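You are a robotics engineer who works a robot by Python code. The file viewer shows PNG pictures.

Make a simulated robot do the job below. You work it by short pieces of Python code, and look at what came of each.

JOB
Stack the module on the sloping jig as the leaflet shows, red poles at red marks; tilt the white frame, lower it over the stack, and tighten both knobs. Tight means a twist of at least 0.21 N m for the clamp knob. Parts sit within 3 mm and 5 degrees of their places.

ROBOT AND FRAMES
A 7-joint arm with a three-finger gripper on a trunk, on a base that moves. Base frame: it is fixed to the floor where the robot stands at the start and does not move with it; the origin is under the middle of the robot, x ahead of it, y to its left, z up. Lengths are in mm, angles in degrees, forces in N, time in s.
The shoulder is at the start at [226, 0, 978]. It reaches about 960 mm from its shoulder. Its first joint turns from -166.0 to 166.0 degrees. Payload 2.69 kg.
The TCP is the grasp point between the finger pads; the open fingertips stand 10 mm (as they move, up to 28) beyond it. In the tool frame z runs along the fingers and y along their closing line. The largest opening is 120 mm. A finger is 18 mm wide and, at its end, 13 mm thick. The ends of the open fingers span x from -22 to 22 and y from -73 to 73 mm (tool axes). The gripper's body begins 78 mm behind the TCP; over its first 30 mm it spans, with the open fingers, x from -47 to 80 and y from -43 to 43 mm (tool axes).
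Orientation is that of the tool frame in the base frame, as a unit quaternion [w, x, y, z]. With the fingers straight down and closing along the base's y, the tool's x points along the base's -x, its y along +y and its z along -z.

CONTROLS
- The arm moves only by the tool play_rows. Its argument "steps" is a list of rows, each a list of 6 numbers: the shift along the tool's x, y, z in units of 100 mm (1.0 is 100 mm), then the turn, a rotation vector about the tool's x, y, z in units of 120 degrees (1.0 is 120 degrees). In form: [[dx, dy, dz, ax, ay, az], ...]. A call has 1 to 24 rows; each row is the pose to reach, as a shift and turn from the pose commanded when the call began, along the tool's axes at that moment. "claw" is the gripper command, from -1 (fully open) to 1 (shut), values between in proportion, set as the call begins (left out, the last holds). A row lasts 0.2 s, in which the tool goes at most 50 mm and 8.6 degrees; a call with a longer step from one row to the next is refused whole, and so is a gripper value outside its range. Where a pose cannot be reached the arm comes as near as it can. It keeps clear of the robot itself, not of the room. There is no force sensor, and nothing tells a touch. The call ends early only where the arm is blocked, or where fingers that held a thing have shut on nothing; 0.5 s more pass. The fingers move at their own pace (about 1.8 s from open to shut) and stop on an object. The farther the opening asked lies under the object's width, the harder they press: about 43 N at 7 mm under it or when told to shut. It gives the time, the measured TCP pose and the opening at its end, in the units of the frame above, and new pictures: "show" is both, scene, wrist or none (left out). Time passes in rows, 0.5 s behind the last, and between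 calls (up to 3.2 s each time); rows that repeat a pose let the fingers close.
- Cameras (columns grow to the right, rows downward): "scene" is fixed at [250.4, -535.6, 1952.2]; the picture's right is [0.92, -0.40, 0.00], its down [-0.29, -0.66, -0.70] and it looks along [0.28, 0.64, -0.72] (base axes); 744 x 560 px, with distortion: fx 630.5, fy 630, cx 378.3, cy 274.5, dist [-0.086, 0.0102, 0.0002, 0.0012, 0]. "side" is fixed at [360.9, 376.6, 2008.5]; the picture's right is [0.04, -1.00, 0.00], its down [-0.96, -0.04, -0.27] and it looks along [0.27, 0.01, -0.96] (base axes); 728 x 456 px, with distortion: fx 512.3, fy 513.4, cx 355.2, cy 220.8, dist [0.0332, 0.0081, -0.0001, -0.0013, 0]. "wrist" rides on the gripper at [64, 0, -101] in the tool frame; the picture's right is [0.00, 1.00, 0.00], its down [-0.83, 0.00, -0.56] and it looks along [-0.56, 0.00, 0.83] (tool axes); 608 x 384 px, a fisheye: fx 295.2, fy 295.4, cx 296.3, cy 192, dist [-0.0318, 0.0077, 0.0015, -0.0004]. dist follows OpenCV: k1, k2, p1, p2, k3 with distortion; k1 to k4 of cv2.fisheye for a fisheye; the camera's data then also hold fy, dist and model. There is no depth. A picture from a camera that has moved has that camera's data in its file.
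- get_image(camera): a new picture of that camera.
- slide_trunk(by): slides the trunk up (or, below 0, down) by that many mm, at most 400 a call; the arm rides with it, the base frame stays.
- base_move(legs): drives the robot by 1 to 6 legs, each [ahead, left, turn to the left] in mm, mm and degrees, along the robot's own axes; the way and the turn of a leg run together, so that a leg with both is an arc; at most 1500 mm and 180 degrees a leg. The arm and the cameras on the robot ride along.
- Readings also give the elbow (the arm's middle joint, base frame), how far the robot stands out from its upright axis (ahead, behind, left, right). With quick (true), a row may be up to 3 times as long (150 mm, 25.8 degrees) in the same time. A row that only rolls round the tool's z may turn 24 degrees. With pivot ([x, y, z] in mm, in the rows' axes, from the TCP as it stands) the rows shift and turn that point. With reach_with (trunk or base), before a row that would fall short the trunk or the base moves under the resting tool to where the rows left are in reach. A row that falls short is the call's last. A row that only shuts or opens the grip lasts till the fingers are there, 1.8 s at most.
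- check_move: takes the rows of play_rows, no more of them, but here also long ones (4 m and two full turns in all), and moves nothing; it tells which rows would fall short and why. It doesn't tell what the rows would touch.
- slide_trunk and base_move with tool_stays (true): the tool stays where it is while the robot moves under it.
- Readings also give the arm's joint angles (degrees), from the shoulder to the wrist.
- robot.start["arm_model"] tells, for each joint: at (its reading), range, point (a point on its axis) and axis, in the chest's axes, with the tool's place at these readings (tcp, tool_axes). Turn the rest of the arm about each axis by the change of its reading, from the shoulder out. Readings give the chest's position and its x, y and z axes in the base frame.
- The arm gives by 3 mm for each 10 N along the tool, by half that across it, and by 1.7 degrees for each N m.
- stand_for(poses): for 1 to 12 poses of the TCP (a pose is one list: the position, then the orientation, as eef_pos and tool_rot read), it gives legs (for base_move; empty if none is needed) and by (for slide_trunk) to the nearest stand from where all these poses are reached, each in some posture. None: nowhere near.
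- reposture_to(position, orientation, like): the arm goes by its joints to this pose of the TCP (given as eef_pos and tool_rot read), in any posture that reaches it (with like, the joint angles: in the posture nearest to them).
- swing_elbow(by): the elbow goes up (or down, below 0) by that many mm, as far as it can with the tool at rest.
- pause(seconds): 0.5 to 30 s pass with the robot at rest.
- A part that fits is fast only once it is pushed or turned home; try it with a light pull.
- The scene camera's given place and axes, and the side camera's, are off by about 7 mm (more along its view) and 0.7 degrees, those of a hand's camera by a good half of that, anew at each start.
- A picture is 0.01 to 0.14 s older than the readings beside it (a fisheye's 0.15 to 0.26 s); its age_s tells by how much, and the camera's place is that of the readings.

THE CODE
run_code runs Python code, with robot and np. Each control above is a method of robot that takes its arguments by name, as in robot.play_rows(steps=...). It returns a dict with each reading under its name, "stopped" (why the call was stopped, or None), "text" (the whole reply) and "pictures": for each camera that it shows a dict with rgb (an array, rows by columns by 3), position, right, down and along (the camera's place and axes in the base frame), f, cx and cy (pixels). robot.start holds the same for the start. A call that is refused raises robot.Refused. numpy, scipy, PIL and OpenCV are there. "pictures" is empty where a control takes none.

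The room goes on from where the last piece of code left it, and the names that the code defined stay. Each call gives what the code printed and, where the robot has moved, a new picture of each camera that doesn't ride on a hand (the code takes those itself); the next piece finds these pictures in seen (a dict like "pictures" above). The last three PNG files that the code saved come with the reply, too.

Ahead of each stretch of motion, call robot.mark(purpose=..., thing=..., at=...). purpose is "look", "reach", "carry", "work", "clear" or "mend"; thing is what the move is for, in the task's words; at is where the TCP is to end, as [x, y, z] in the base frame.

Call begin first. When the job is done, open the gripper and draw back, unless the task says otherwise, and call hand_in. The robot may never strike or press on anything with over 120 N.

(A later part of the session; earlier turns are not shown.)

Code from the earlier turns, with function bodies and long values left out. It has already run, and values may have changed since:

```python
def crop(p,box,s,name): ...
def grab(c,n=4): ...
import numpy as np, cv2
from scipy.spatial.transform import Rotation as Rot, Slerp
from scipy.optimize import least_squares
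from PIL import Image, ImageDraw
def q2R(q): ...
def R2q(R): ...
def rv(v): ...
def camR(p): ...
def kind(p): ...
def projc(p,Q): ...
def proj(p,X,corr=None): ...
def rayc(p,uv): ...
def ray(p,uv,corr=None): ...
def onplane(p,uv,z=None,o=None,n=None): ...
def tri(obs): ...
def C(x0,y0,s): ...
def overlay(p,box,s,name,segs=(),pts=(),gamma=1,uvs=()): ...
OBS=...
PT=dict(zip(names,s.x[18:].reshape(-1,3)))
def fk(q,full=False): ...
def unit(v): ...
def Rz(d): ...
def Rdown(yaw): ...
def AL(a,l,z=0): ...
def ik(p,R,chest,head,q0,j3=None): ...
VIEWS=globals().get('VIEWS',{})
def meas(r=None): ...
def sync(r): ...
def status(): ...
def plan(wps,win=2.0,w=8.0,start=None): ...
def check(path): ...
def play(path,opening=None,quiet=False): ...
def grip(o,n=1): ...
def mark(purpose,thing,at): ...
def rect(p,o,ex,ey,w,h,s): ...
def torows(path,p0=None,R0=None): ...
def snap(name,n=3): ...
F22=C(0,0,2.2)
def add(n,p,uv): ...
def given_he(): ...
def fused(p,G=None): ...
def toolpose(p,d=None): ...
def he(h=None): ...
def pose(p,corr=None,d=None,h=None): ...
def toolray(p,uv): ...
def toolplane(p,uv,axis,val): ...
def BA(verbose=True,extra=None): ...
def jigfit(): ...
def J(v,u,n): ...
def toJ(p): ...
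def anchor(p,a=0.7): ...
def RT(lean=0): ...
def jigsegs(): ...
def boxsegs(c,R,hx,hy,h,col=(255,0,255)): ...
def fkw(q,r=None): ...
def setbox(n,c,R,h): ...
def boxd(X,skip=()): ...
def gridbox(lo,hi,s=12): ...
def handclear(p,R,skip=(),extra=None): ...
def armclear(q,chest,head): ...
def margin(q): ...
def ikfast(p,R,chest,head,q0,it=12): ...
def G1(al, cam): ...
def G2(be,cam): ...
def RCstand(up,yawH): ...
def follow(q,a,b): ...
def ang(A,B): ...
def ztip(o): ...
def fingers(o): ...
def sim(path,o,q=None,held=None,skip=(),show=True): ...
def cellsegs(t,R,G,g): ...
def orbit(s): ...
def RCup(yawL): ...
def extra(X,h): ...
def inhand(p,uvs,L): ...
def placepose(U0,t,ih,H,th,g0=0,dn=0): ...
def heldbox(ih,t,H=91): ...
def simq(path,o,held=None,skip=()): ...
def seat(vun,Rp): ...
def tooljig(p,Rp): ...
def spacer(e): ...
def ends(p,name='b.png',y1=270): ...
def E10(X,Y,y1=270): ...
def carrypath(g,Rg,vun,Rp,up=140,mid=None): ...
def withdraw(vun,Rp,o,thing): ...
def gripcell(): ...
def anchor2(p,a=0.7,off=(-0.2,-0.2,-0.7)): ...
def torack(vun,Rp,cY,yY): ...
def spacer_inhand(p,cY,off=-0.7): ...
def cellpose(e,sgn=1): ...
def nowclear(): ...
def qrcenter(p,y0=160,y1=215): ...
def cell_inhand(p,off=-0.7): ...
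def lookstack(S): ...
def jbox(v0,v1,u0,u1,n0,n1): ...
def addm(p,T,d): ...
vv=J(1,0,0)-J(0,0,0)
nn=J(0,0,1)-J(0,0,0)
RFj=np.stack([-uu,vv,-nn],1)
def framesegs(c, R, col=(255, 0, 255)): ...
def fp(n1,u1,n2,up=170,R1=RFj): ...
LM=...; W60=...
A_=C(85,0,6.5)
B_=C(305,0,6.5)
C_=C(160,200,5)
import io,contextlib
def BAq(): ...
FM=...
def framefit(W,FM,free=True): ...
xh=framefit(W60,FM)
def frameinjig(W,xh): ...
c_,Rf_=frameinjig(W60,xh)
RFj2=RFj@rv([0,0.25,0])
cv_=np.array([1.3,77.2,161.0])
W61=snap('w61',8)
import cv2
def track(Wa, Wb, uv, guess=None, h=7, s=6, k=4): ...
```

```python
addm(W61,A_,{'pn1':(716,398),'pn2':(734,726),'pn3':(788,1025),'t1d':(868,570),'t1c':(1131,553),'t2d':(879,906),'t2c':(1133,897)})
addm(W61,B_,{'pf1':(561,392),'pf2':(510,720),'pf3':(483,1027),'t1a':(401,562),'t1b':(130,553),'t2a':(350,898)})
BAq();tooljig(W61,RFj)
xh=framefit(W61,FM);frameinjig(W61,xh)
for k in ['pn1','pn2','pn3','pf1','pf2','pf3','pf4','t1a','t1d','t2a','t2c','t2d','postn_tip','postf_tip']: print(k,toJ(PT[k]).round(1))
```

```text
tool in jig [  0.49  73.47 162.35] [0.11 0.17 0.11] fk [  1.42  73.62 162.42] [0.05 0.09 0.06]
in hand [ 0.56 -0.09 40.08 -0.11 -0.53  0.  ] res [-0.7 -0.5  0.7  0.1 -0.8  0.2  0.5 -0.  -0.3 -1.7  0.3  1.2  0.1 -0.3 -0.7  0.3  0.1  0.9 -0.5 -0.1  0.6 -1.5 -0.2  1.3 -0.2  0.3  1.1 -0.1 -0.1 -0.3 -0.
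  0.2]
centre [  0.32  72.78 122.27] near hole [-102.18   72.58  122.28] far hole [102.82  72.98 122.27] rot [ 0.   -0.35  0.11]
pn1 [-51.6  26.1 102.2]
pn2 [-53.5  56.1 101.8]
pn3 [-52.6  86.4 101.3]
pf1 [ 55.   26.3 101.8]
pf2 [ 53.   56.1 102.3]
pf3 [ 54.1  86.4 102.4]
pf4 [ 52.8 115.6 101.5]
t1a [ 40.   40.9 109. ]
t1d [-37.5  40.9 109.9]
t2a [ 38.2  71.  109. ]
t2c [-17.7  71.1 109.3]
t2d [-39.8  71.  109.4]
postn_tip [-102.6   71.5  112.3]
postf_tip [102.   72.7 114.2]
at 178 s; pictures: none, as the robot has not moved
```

```python
cv_=np.array([0.8,76.1,149.5])
play([(J(cv_[0],cv_[1],n),RFj2) for n in (159.5,157,153.5,149.5)])
W62=snap('w62',8);tooljig(W62,RFj)
for m,uv in FM[:12:3]: print(m,track(W60,W62,uv)[0]-uv)
overlay(W62,(85,0,285,200),6.5,'a.png',[],[PT[k] for k in LM]);overlay(W62,(305,0,505,200),6.5,'b.png',[],[PT[k] for k in LM])
overlay(grab('scene',8),(325,200,450,320),9,'c.png')
```

```text
t 179.3 stopped None pos [ 695.   418.  1015.9] open 22.3 | meas-cmd(tool) [ 2.03  0.11 -2.17] [ 0.12 -0.03  0.15]
   q [87.7, 112.2, -68.0, 119.2, -77.2, 109.3, -55.8] elbow [432.1, 244.0, 1174.0] base [92.3, 498.1, 13.3] chest [211.9, 527.1, 1028.7]
tool in jig [  0.62  73.38 151.57] [0.12 0.14 0.09] fk [  0.28  74.19 151.84] [0.08 0.05 0.17]
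(79, -82.2, 0) [0. 0.]
(0, -102.5, 0) [0. 0.]
(79, 82.2, 0) [0. 1.]
(0, 102.5, 0) [-3.75 -4.25]
at 179 s; pictures: scene, side, a.png, b.png, c.png
```

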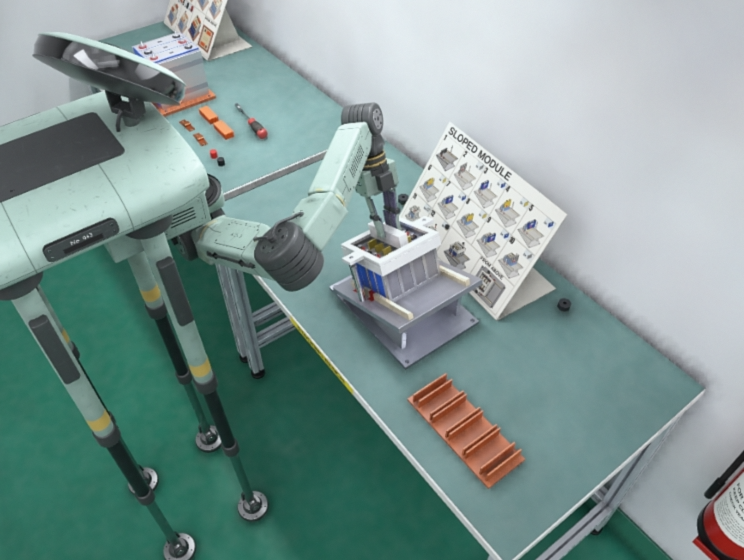

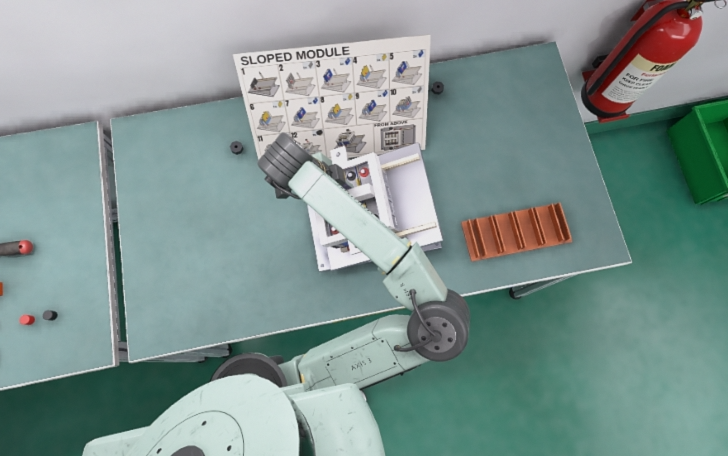

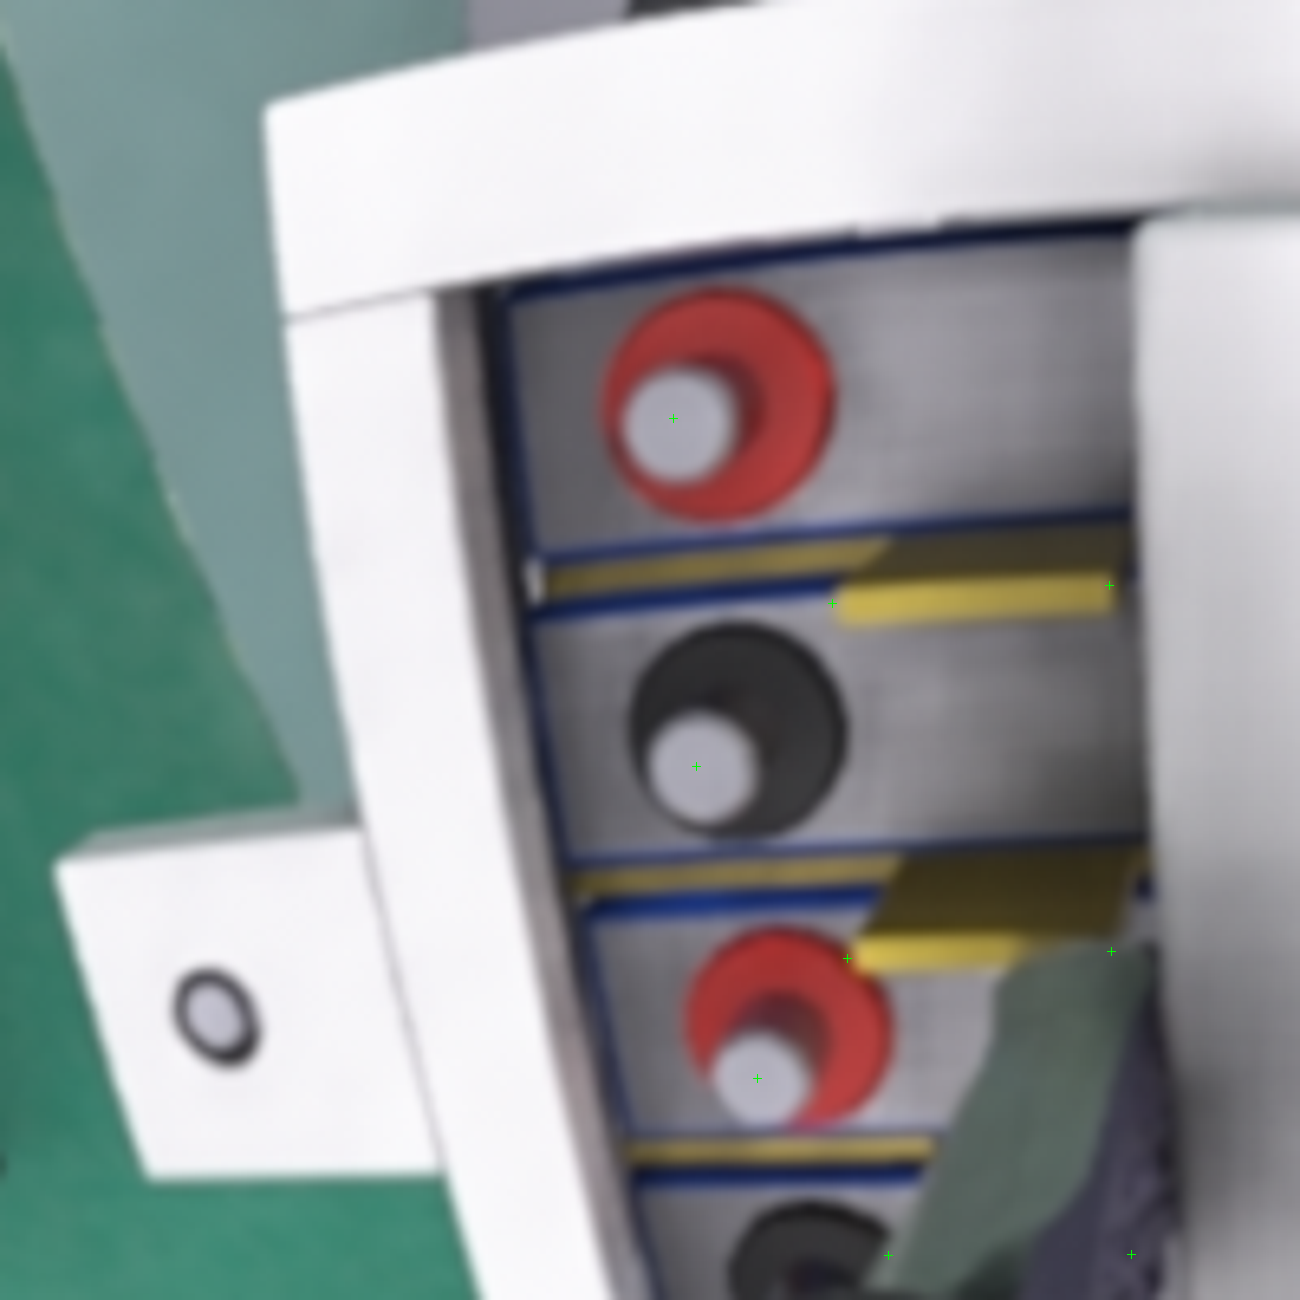

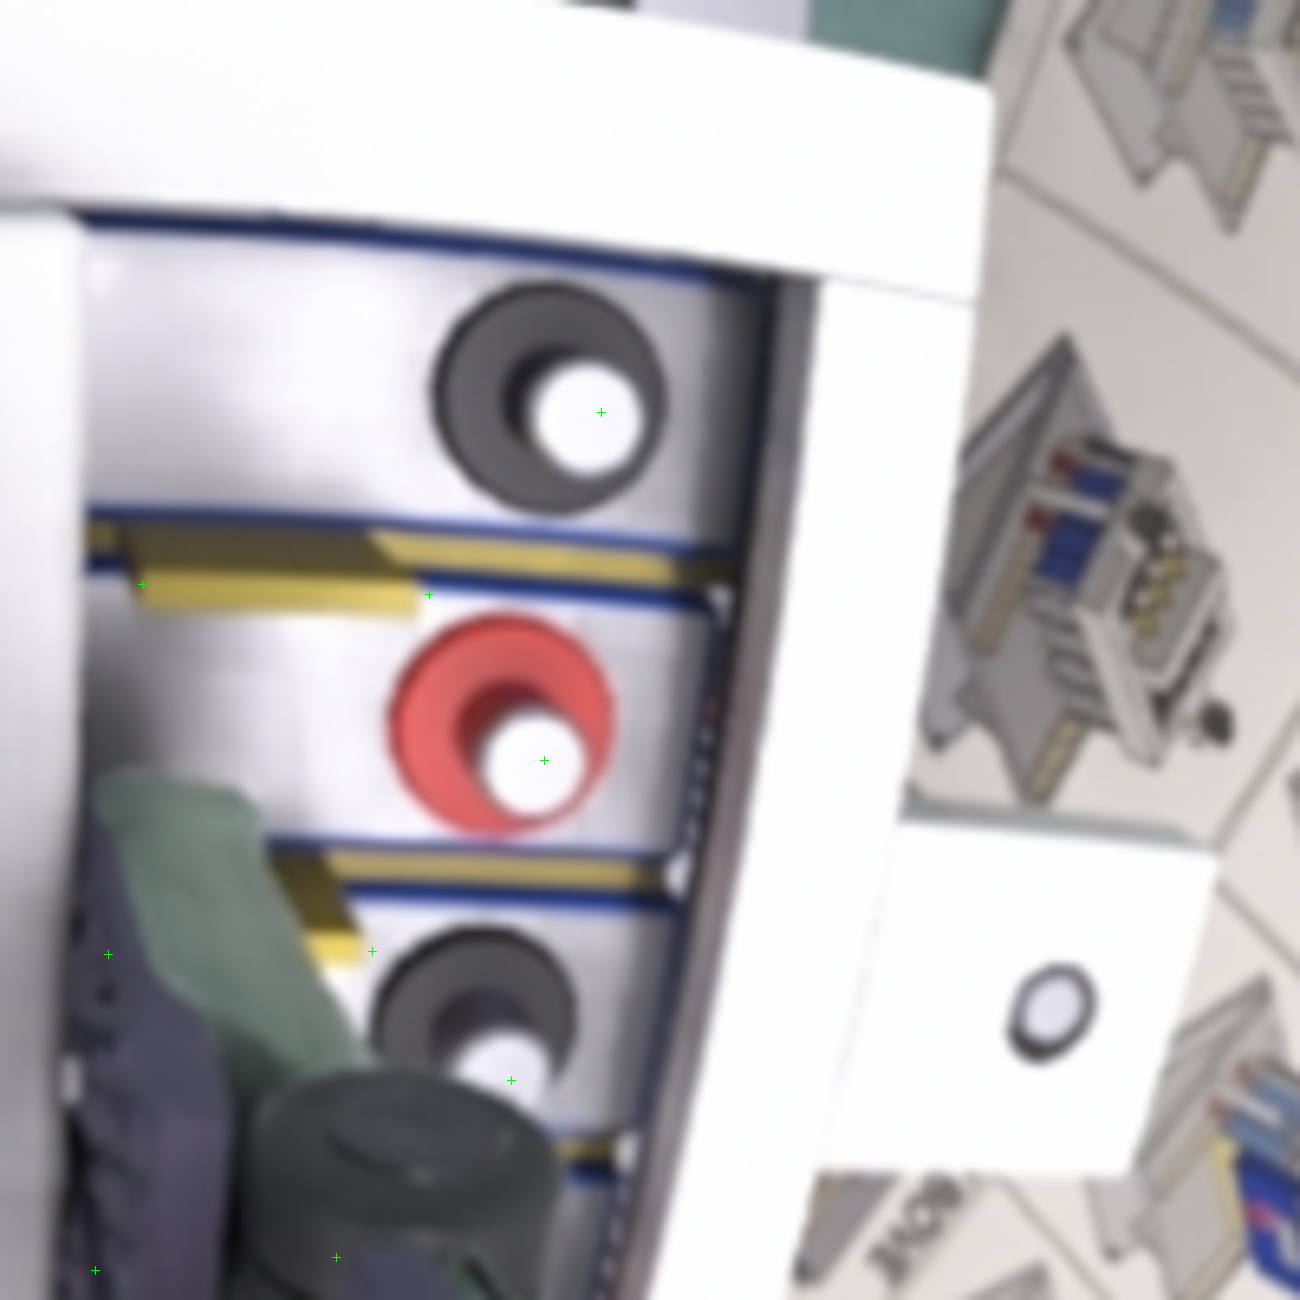

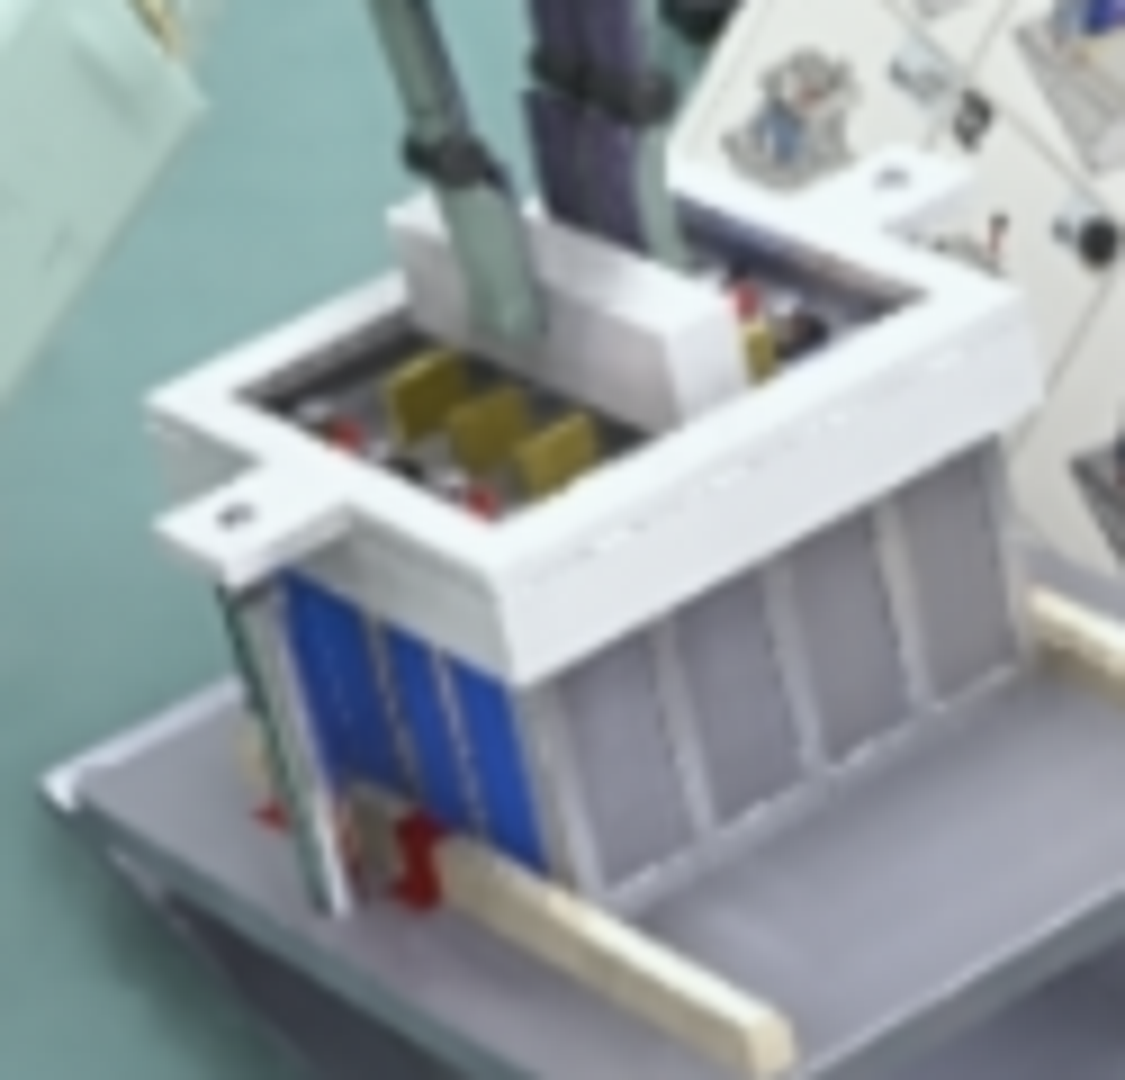

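```python
addm(W62,A_,{'pn1':(678,424),'pn2':(702,768),'pn3':(761,1080),'t1d':(838,606),'t1c':(1115,590),'t2d':(852,958),'postn_tip':(214,1014)})
addm(W62,B_,{'pf1':(586,418),'pf2':(533,764),'t1a':(420,598),'t1b':(137,589),'t2a':(363,950),'postf_tip':(1052,1009)})
BAq();tooljig(W62,RFj);frameinjig(W62,xh)
print([toJ(PT[k]) for k in ('postn_tip','postf_tip')],[toJ(onplane(W62,uv,o=J(0,0,112.6),n=nn)) for uv in (A_(214,1014),B_(1052,1009))])
play([(J(0.8,u,n),RFj2) for u,n in ((75.8,145),(75.6,140.5),(75.5,137),(75.5,134.8))])
W63=snap('w63',8);tooljig(W63,RFj)
for m,uv in FM[:12:2]: print(m,track(W60,W63,uv)[0]-uv)
overlay(W63,(85,0,285,200),6.5,'a.png',[],[PT[k] for k in LM]);overlay(W63,(305,0,505,200),6.5,'b.png',[],[PT[k] for k in LM])
overlay(grab('scene',8),(325,200,450,320),9,'c.png')
```

```text
tool in jig [  0.77  72.91 152.84] [0.07 0.19 0.11] fk [  0.28  74.19 151.84] [0.08 0.05 0.17]
centre [  0.63  72.21 112.76] near hole [-101.87   72.01  112.7 ] far hole [103.13  72.42 112.83] rot [-0.04 -0.34  0.11]
[array([-102.57,   71.66,  112.41]), array([103.32,  72.2 , 113.15])] [array([-102.66,   71.77,  112.6 ]), array([103.81,  72.38, 112.6 ])]
t 180.5 stopped None pos [ 694.7  414.6 1004.8] open 22.3 | meas-cmd(tool) [ 2.41 -0.95 -5.34] [ 0.22 -0.08  0.23]
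   q [88.0, 111.2, -69.3, 120.0, -78.4, 108.4, -55.8] elbow [425.2, 236.7, 1172.1] base [92.3, 498.2, 13.3] chest [211.7, 527.3, 1028.8]
tool in jig [  0.17  72.78 140.38] [0.19 0.16 0.17] fk [  0.42  72.71 139.44] [0.12 0.23 0.1 ]
(79, -82.2, 0) [-0.25  0.  ]
(60.5, -82.2, 0) [0. 0.]
(18, -118, 0) [0. 0.]
(79, 82.2, 0) [-0.75 -0.5 ]
(60.5, 82.2, 0) [-0.25  0.  ]
(18, 118, 0) [0.25 0.25]
at 181 s; pictures: scene, side, a.png, b.png, c.png
```

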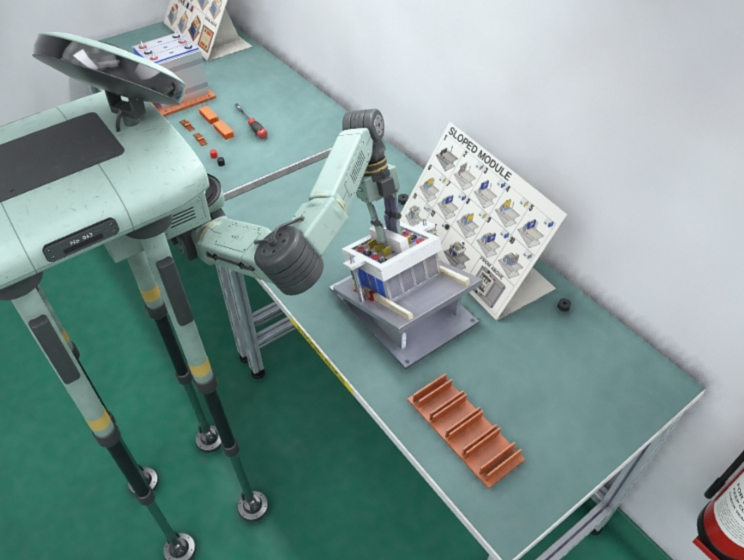

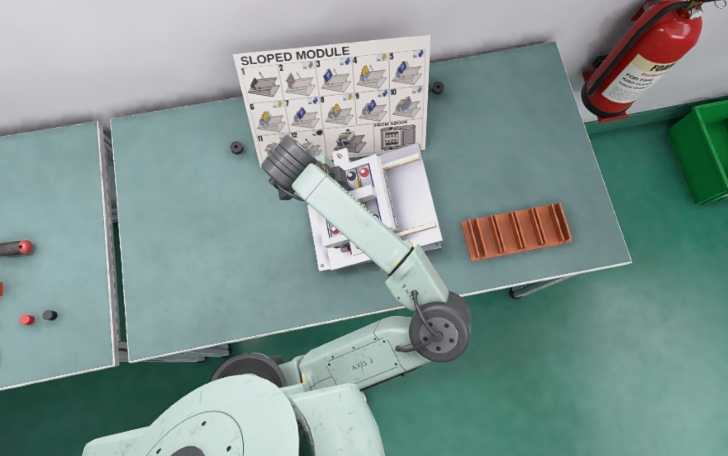

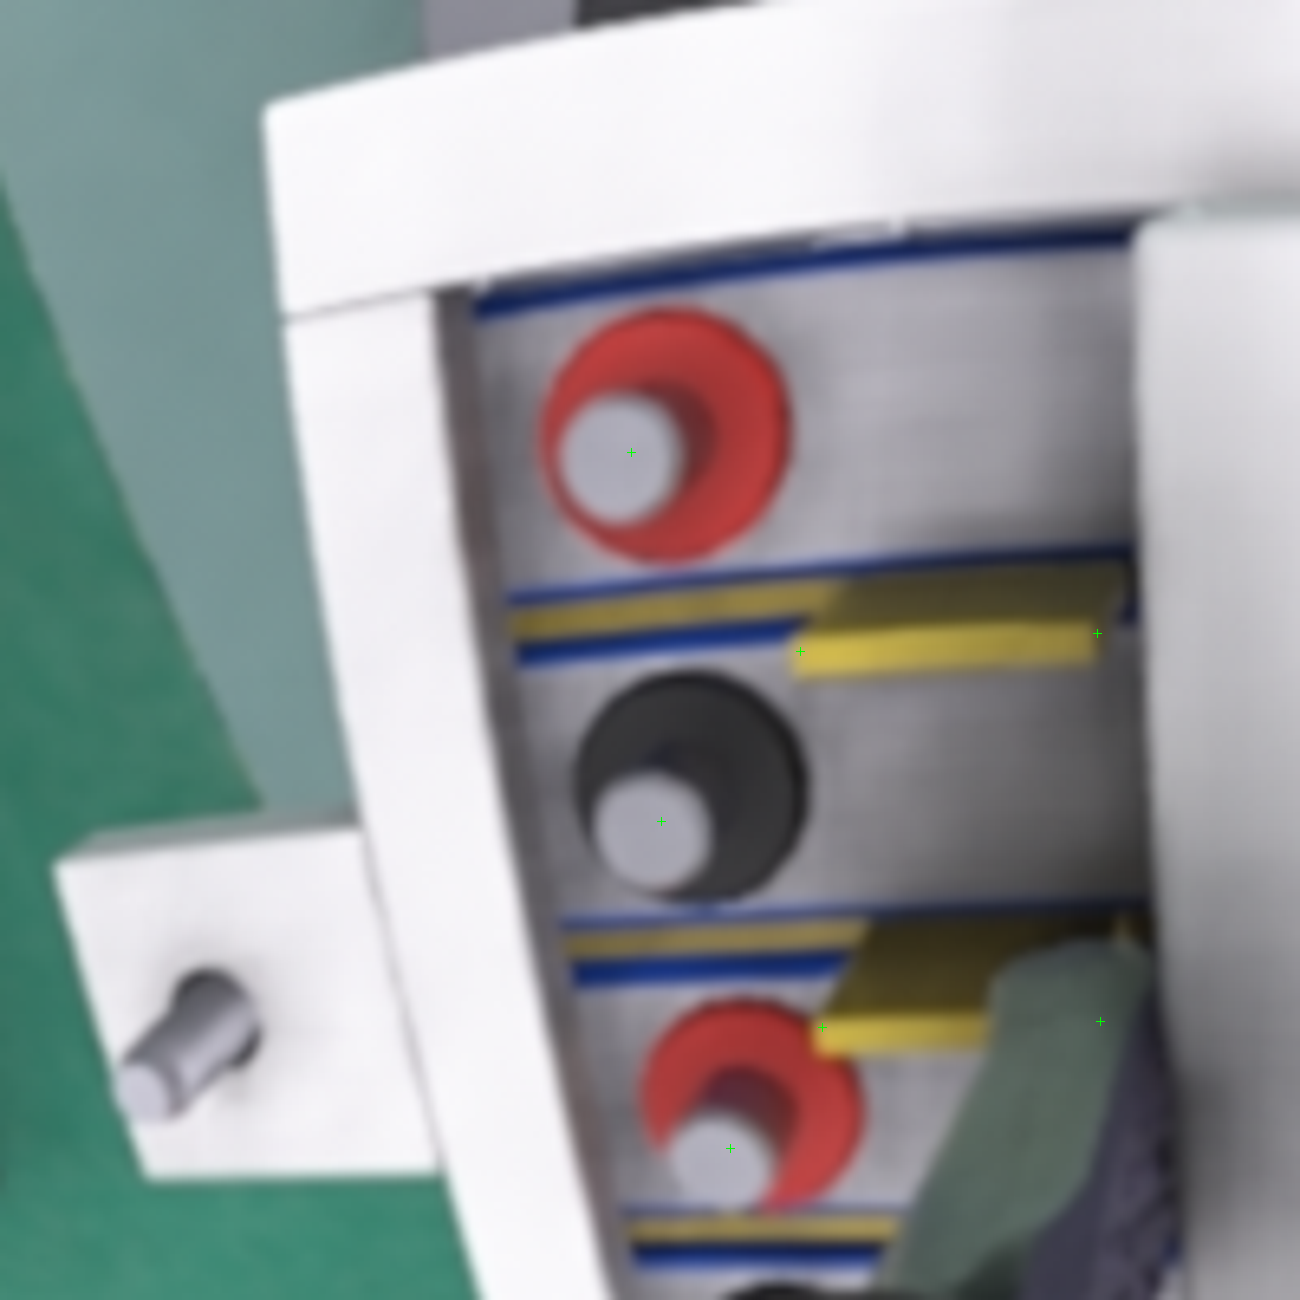

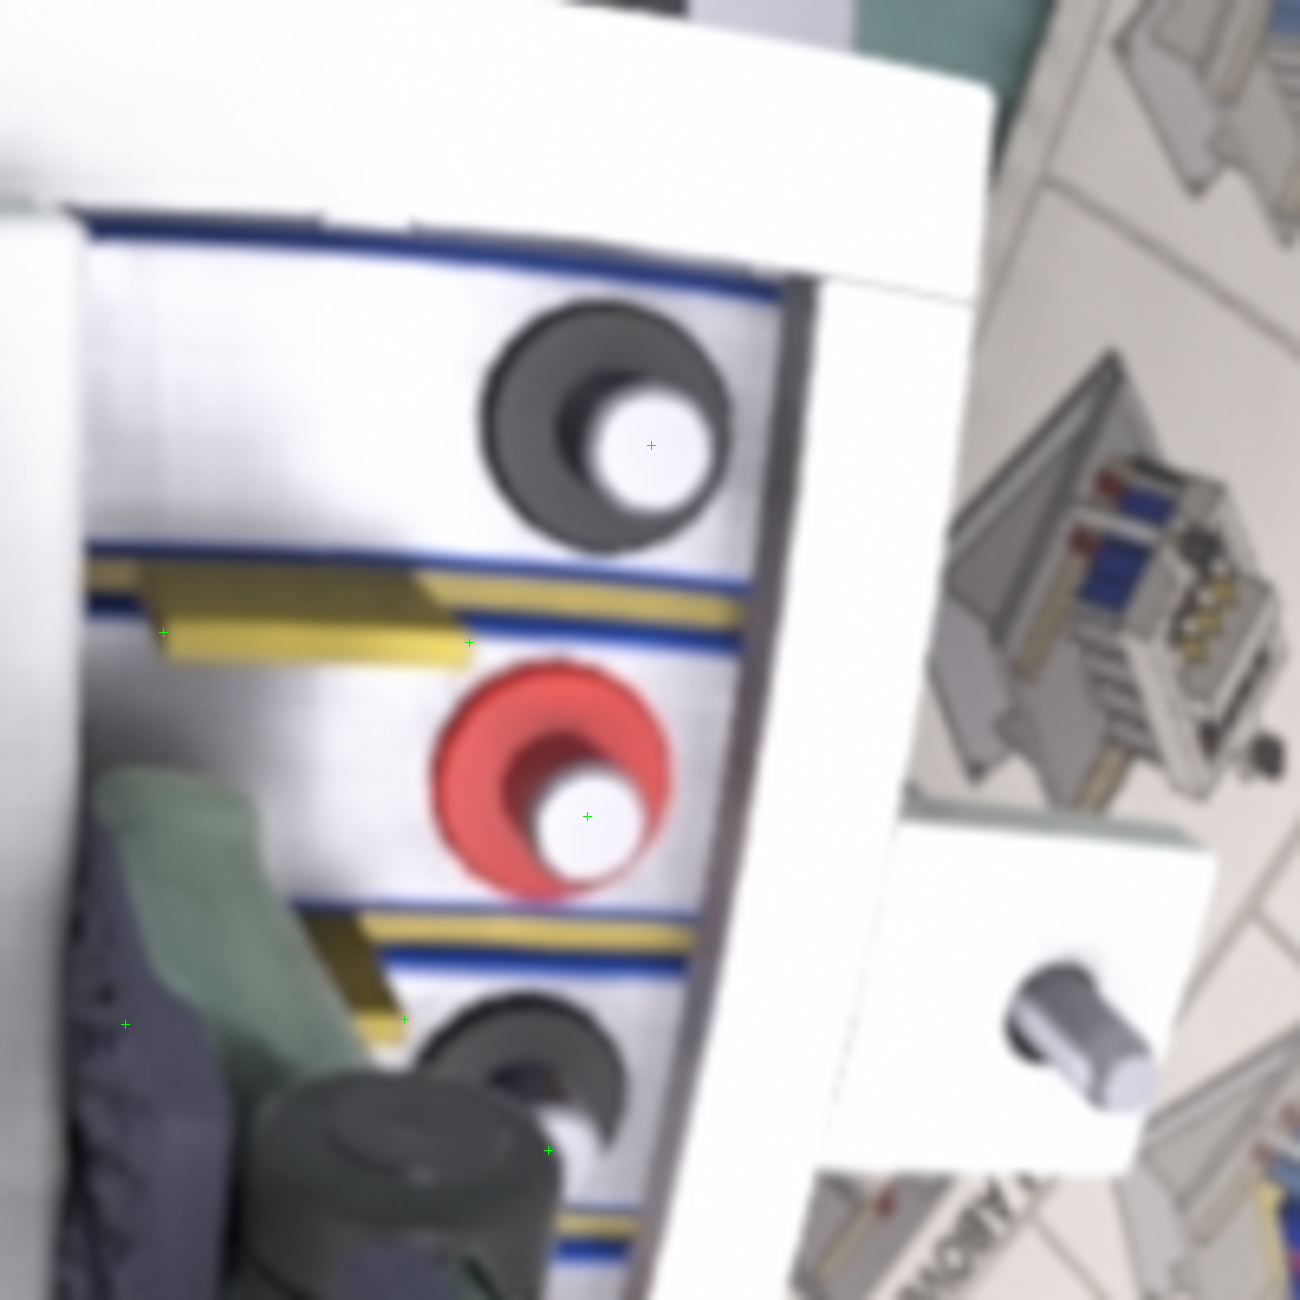

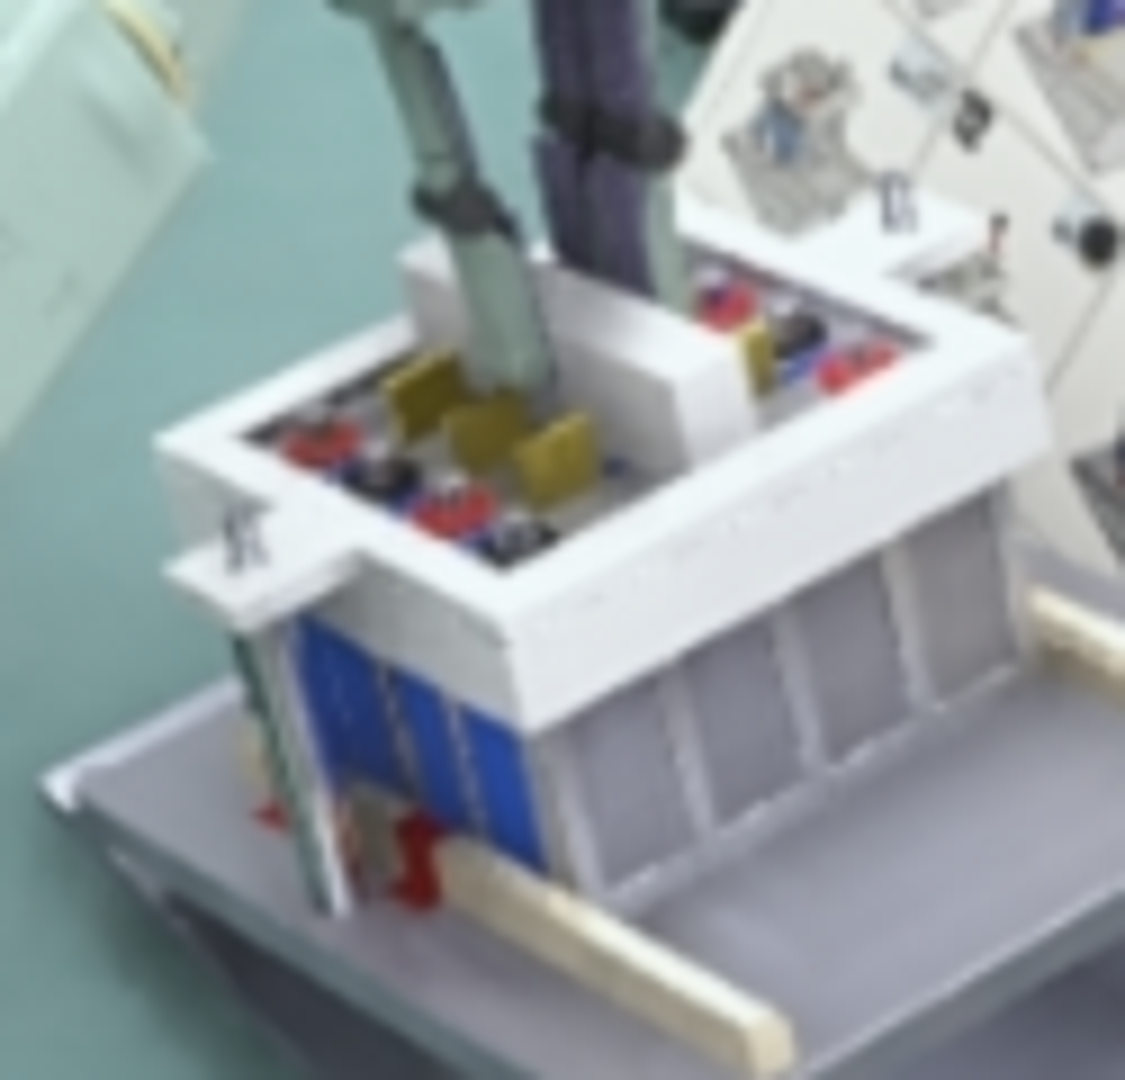

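```python
addm(W63,A_,{'pn1':(618,457),'pn2':(651,832),'pn3':(721,1162),'t1d':(793,656),'t1c':(1098,641),'t2d':(814,1037),'postn_tip':(144,1092)})
addm(W63,B_,{'pf1':(653,450),'pf2':(590,826),'t1a':(470,648),'t1b':(163,639),'t2a':(406,1027),'postf_tip':(1130,1083)})
BAq();tooljig(W63,RFj);frameinjig(W63,xh)
print([toJ(PT[k]) for k in ('postn_tip','postf_tip')],[toJ(onplane(W63,uv,o=J(0,0,112.8),n=nn)) for uv in (A_(144,1092),B_(1130,1083))])
mark('clear','white frame',J(0.8,75,168))
play([(J(0.8,75.2,137.5),RFj2)],36)
play(plan([(J(0.8,74.5,168),RFj2,16)],win=1.5))
W64=snap('w64',8);tooljig(W64,RFj)
overlay(W64,(0,0,608,384),2.2,'a.png',framesegs(J(0.4,71.8,97.5+25.6),RFj),[PT[k] for k in LM])
overlay(W64,(110,0,490,200),3.5,'b.png')
overlay(grab('scene',8),(325,200,450,320),9,'c.png')
```

```text
tool in jig [  0.34  72.72 139.01] [0.11 0.18 0.19] fk [  0.42  72.71 139.44] [0.12 0.23 0.1 ]
centre [ 0.17 72.04 98.93] near hole [-102.33   71.7    98.93] far hole [102.67  72.39  98.93] rot [ 0.   -0.35  0.19]
[array([-102.64,   71.73,  112.62]), array([103.5 ,  72.15, 113.08])] [array([-102.73,   71.81,  112.8 ]), array([103.77,  72.2 , 112.8 ])]
t 181.2 stopped None pos [ 694.6  414.8 1004.6] open 35.9 | meas-cmd(tool) [ 2.37 -1.   -2.53] [ 0.22 -0.08  0.23]
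   q [88.0, 111.3, -69.3, 120.0, -78.4, 108.4, -55.7] elbow [425.2, 236.7, 1172.1] base [92.3, 498.1, 13.3] chest [211.7, 527.2, 1028.7]
t 182.3 stopped None pos [ 691.6  426.4 1033.4] open 35.9 | meas-cmd(tool) [ 2.51 -1.3  -3.21] [-0.07 -0.04  0.03]
   q [86.1, 111.8, -65.5, 118.0, -76.1, 112.2, -55.0] elbow [434.2, 245.0, 1175.0] base [92.3, 498.2, 13.3] chest [211.0, 528.0, 1029.3]
tool in jig [  0.08  71.9  170.77] [-0.08  0.23  0.07] fk [ -0.05  71.41 170.95] [-0.    0.27  0.13]
at 182 s; pictures: scene, side, a.png, b.png, c.png
```

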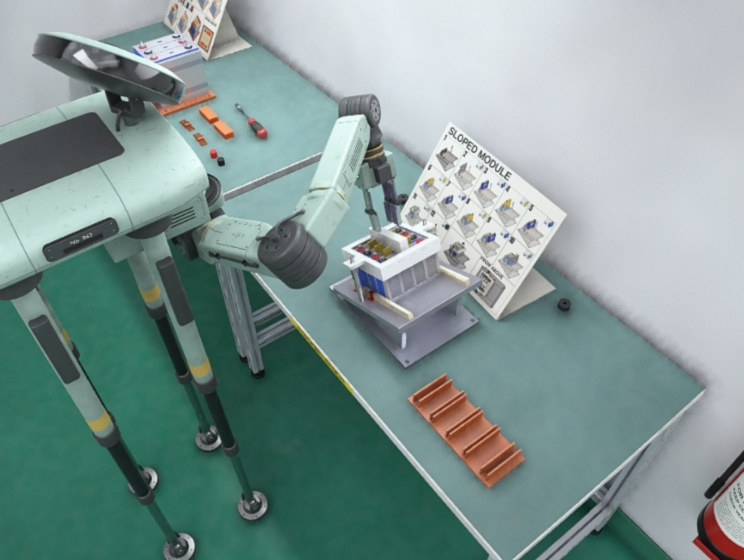

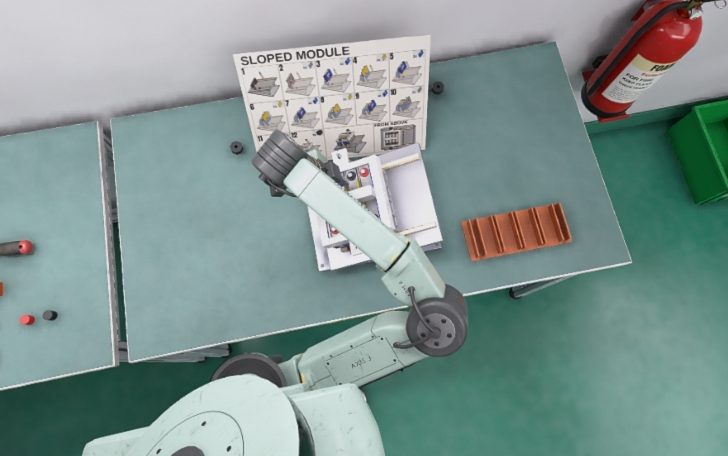

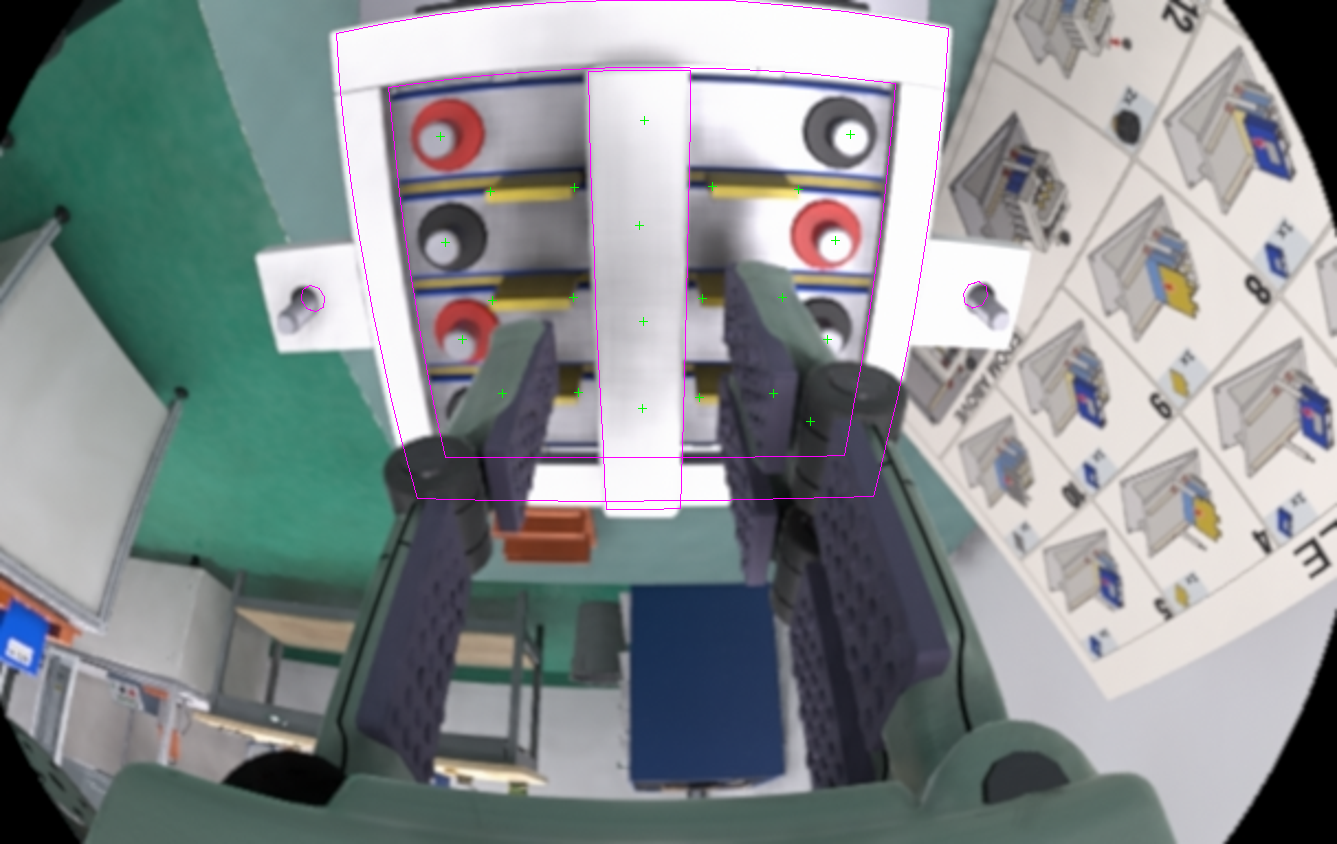

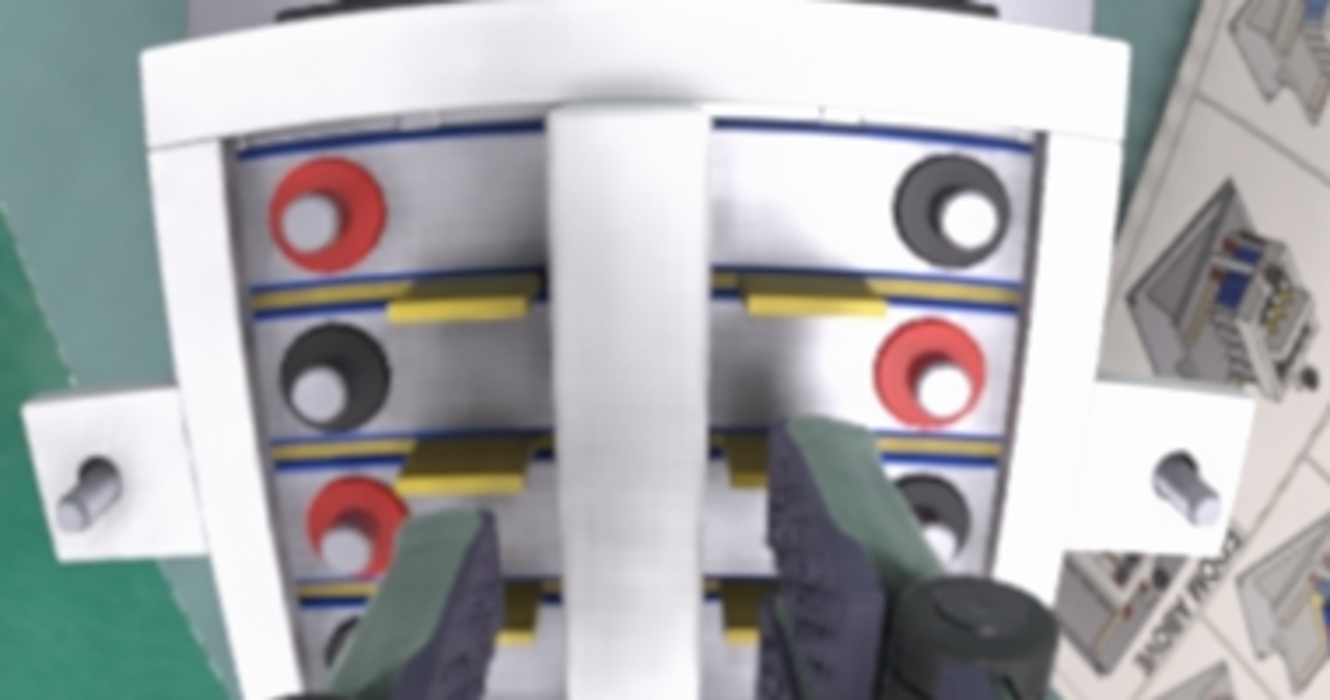

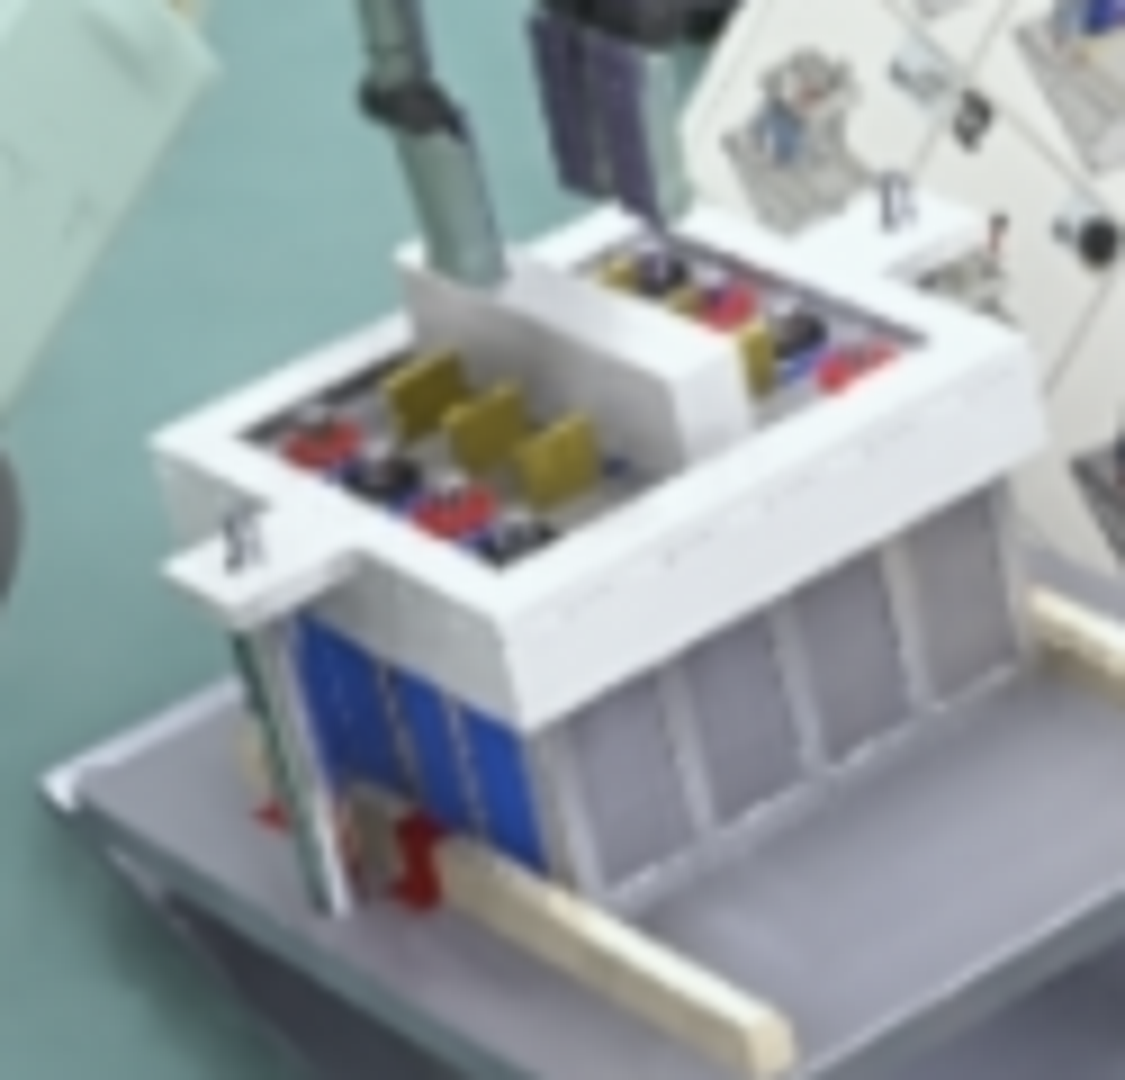

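```python
E_=C(110,0,3.5)
addm(W64,E_,{'pn1':(311,221),'pn2':(317,394),'pn3':(346,548),'pf1':(970,219),'pf2':(943,391),'t1d':(388,311),'t1c':(528,305),'t1b':(747,303),'t1a':(886,308),'t2d':(397,486),'t2c':(523,483),'postn_tip':(70,517),'postf_tip':(1205,510)})
BAq()
FM2=[((79,-82.2,0),E_(141,53)),((79,82.2,0),E_(1131,43)),((60.5,-67.5,0),E_(221,138)),((60.5,67.5,0),E_(1049,131)),((18,-118,0),E_(22,407)),((-18,-118,0),E_(59,563)),((18,118,0),E_(1254,399)),((-18,118,0),E_(1218,556)),((-60.5,-11,-26),F22(604,517)),((-60.5,11,-26),F22(679,516))]
x2=framefit(W64,FM2);frameinjig(W64,x2)
print([toJ(PT[k]) for k in ('postn_tip','postf_tip')],PT['knobL'],PT['knobR'])
L=[]
for k,p in VIEWS.items():
    for kn in ('knobL','knobR'):
        uv=np.ravel(proj(p,PT[kn]))
        if 15<uv[0]<593 and 10<uv[1]<360 and np.dot(PT[kn]-p['position'],p['along'])>0: L.append((round(np.linalg.norm(np.array(p['position'])-PT[kn])),k,kn,uv.round()))
L.sort(key=lambda a:a[0]);print(L)
tiles=[]
for d,k,kn,uv in L[:8]:
    im=Image.fromarray(VIEWS[k]['rgb']).crop((uv[0]-30,uv[1]-30,uv[0]+30,uv[1]+30)).resize((360,360),Image.LANCZOS)
    tiles.append((255*(np.array(im)/255.)**0.6).astype(np.uint8))
while len(tiles)<8: tiles.append(tiles[0]*0)
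Image.fromarray(np.vstack([np.hstack(tiles[:4]),np.hstack(tiles[4:])])).save('a.png')
Image.fromarray(W60['rgb']).crop((430,0,560,130)).resize((1170,1170),Image.LANCZOS).rotate(140).save('b.png')
Image.fromarray(W64['rgb']).crop((400,30,520,200)).resize((840,1190),Image.LANCZOS).rotate(140).save('c.png')
```

```text
in hand [ 0.25 -0.19 69.59  0.12  0.03 -0.03] res [-1.  -0.4  0.3  0.1  0.5  0.5 -0.9  0.6 -0.3 -1.5  0.7  0.7  0.5 -1.3 -0.4  1.1  0.2 -0.1  0.4  0.2]
centre [ 0.38 70.79 99.52] near hole [-102.12   70.7    99.47] far hole [102.88  70.88  99.58] rot [-0.03  0.26  0.05]
[array([-102.74,   71.84,  112.9 ]), array([103.5 ,  72.16, 113.26])] [878.82 695.91 815.36] [1061.78  185.04  820.05]
[(281, 'w40', 'knobL', array([348., 272.])), (319, 'w49', 'knobL', array([235., 301.])), (331, 'w39', 'knobL', array([339., 224.])), (342, 'w16', 'knobR', array([580.,  61.])), (363, 'w19', 'knobR', array([142.,  19.])), (365, 'w48', 'knobL', array([237., 255.])), (562, 'w7', 'knobL', array([ 20., 213.])), (567, 'w63', 'knobR', array([462., 208.])), (575, 'w62', 'knobR', array([459., 203.])), (581, 'w61', 'knobR', array([457., 200.])), (588, 'w64', 'knobR', array([454., 199.])), (598, 'w60', 'knobR', array([453., 197.])), (637, 'w2', 'knobR', array([479., 233.])), (677, 'w1', 'knobL', array([348., 266.])), (719, 'w10', 'knobR', array([432., 270.])), (719, 'w11', 'knobR', array([432., 270.])), (737, 'w0', 'knobR', array([279., 318.])), (744, 'w12', 'knobR', array([434., 242.])), (759, 'w0', 'knobL', array([493., 255.])), (759, 'w9', 'knobR', array([425., 250.])), (823, 'w1', 'knobR', array([136., 275.]))]
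at 182 s; pictures: a.png, b.png, c.png
```

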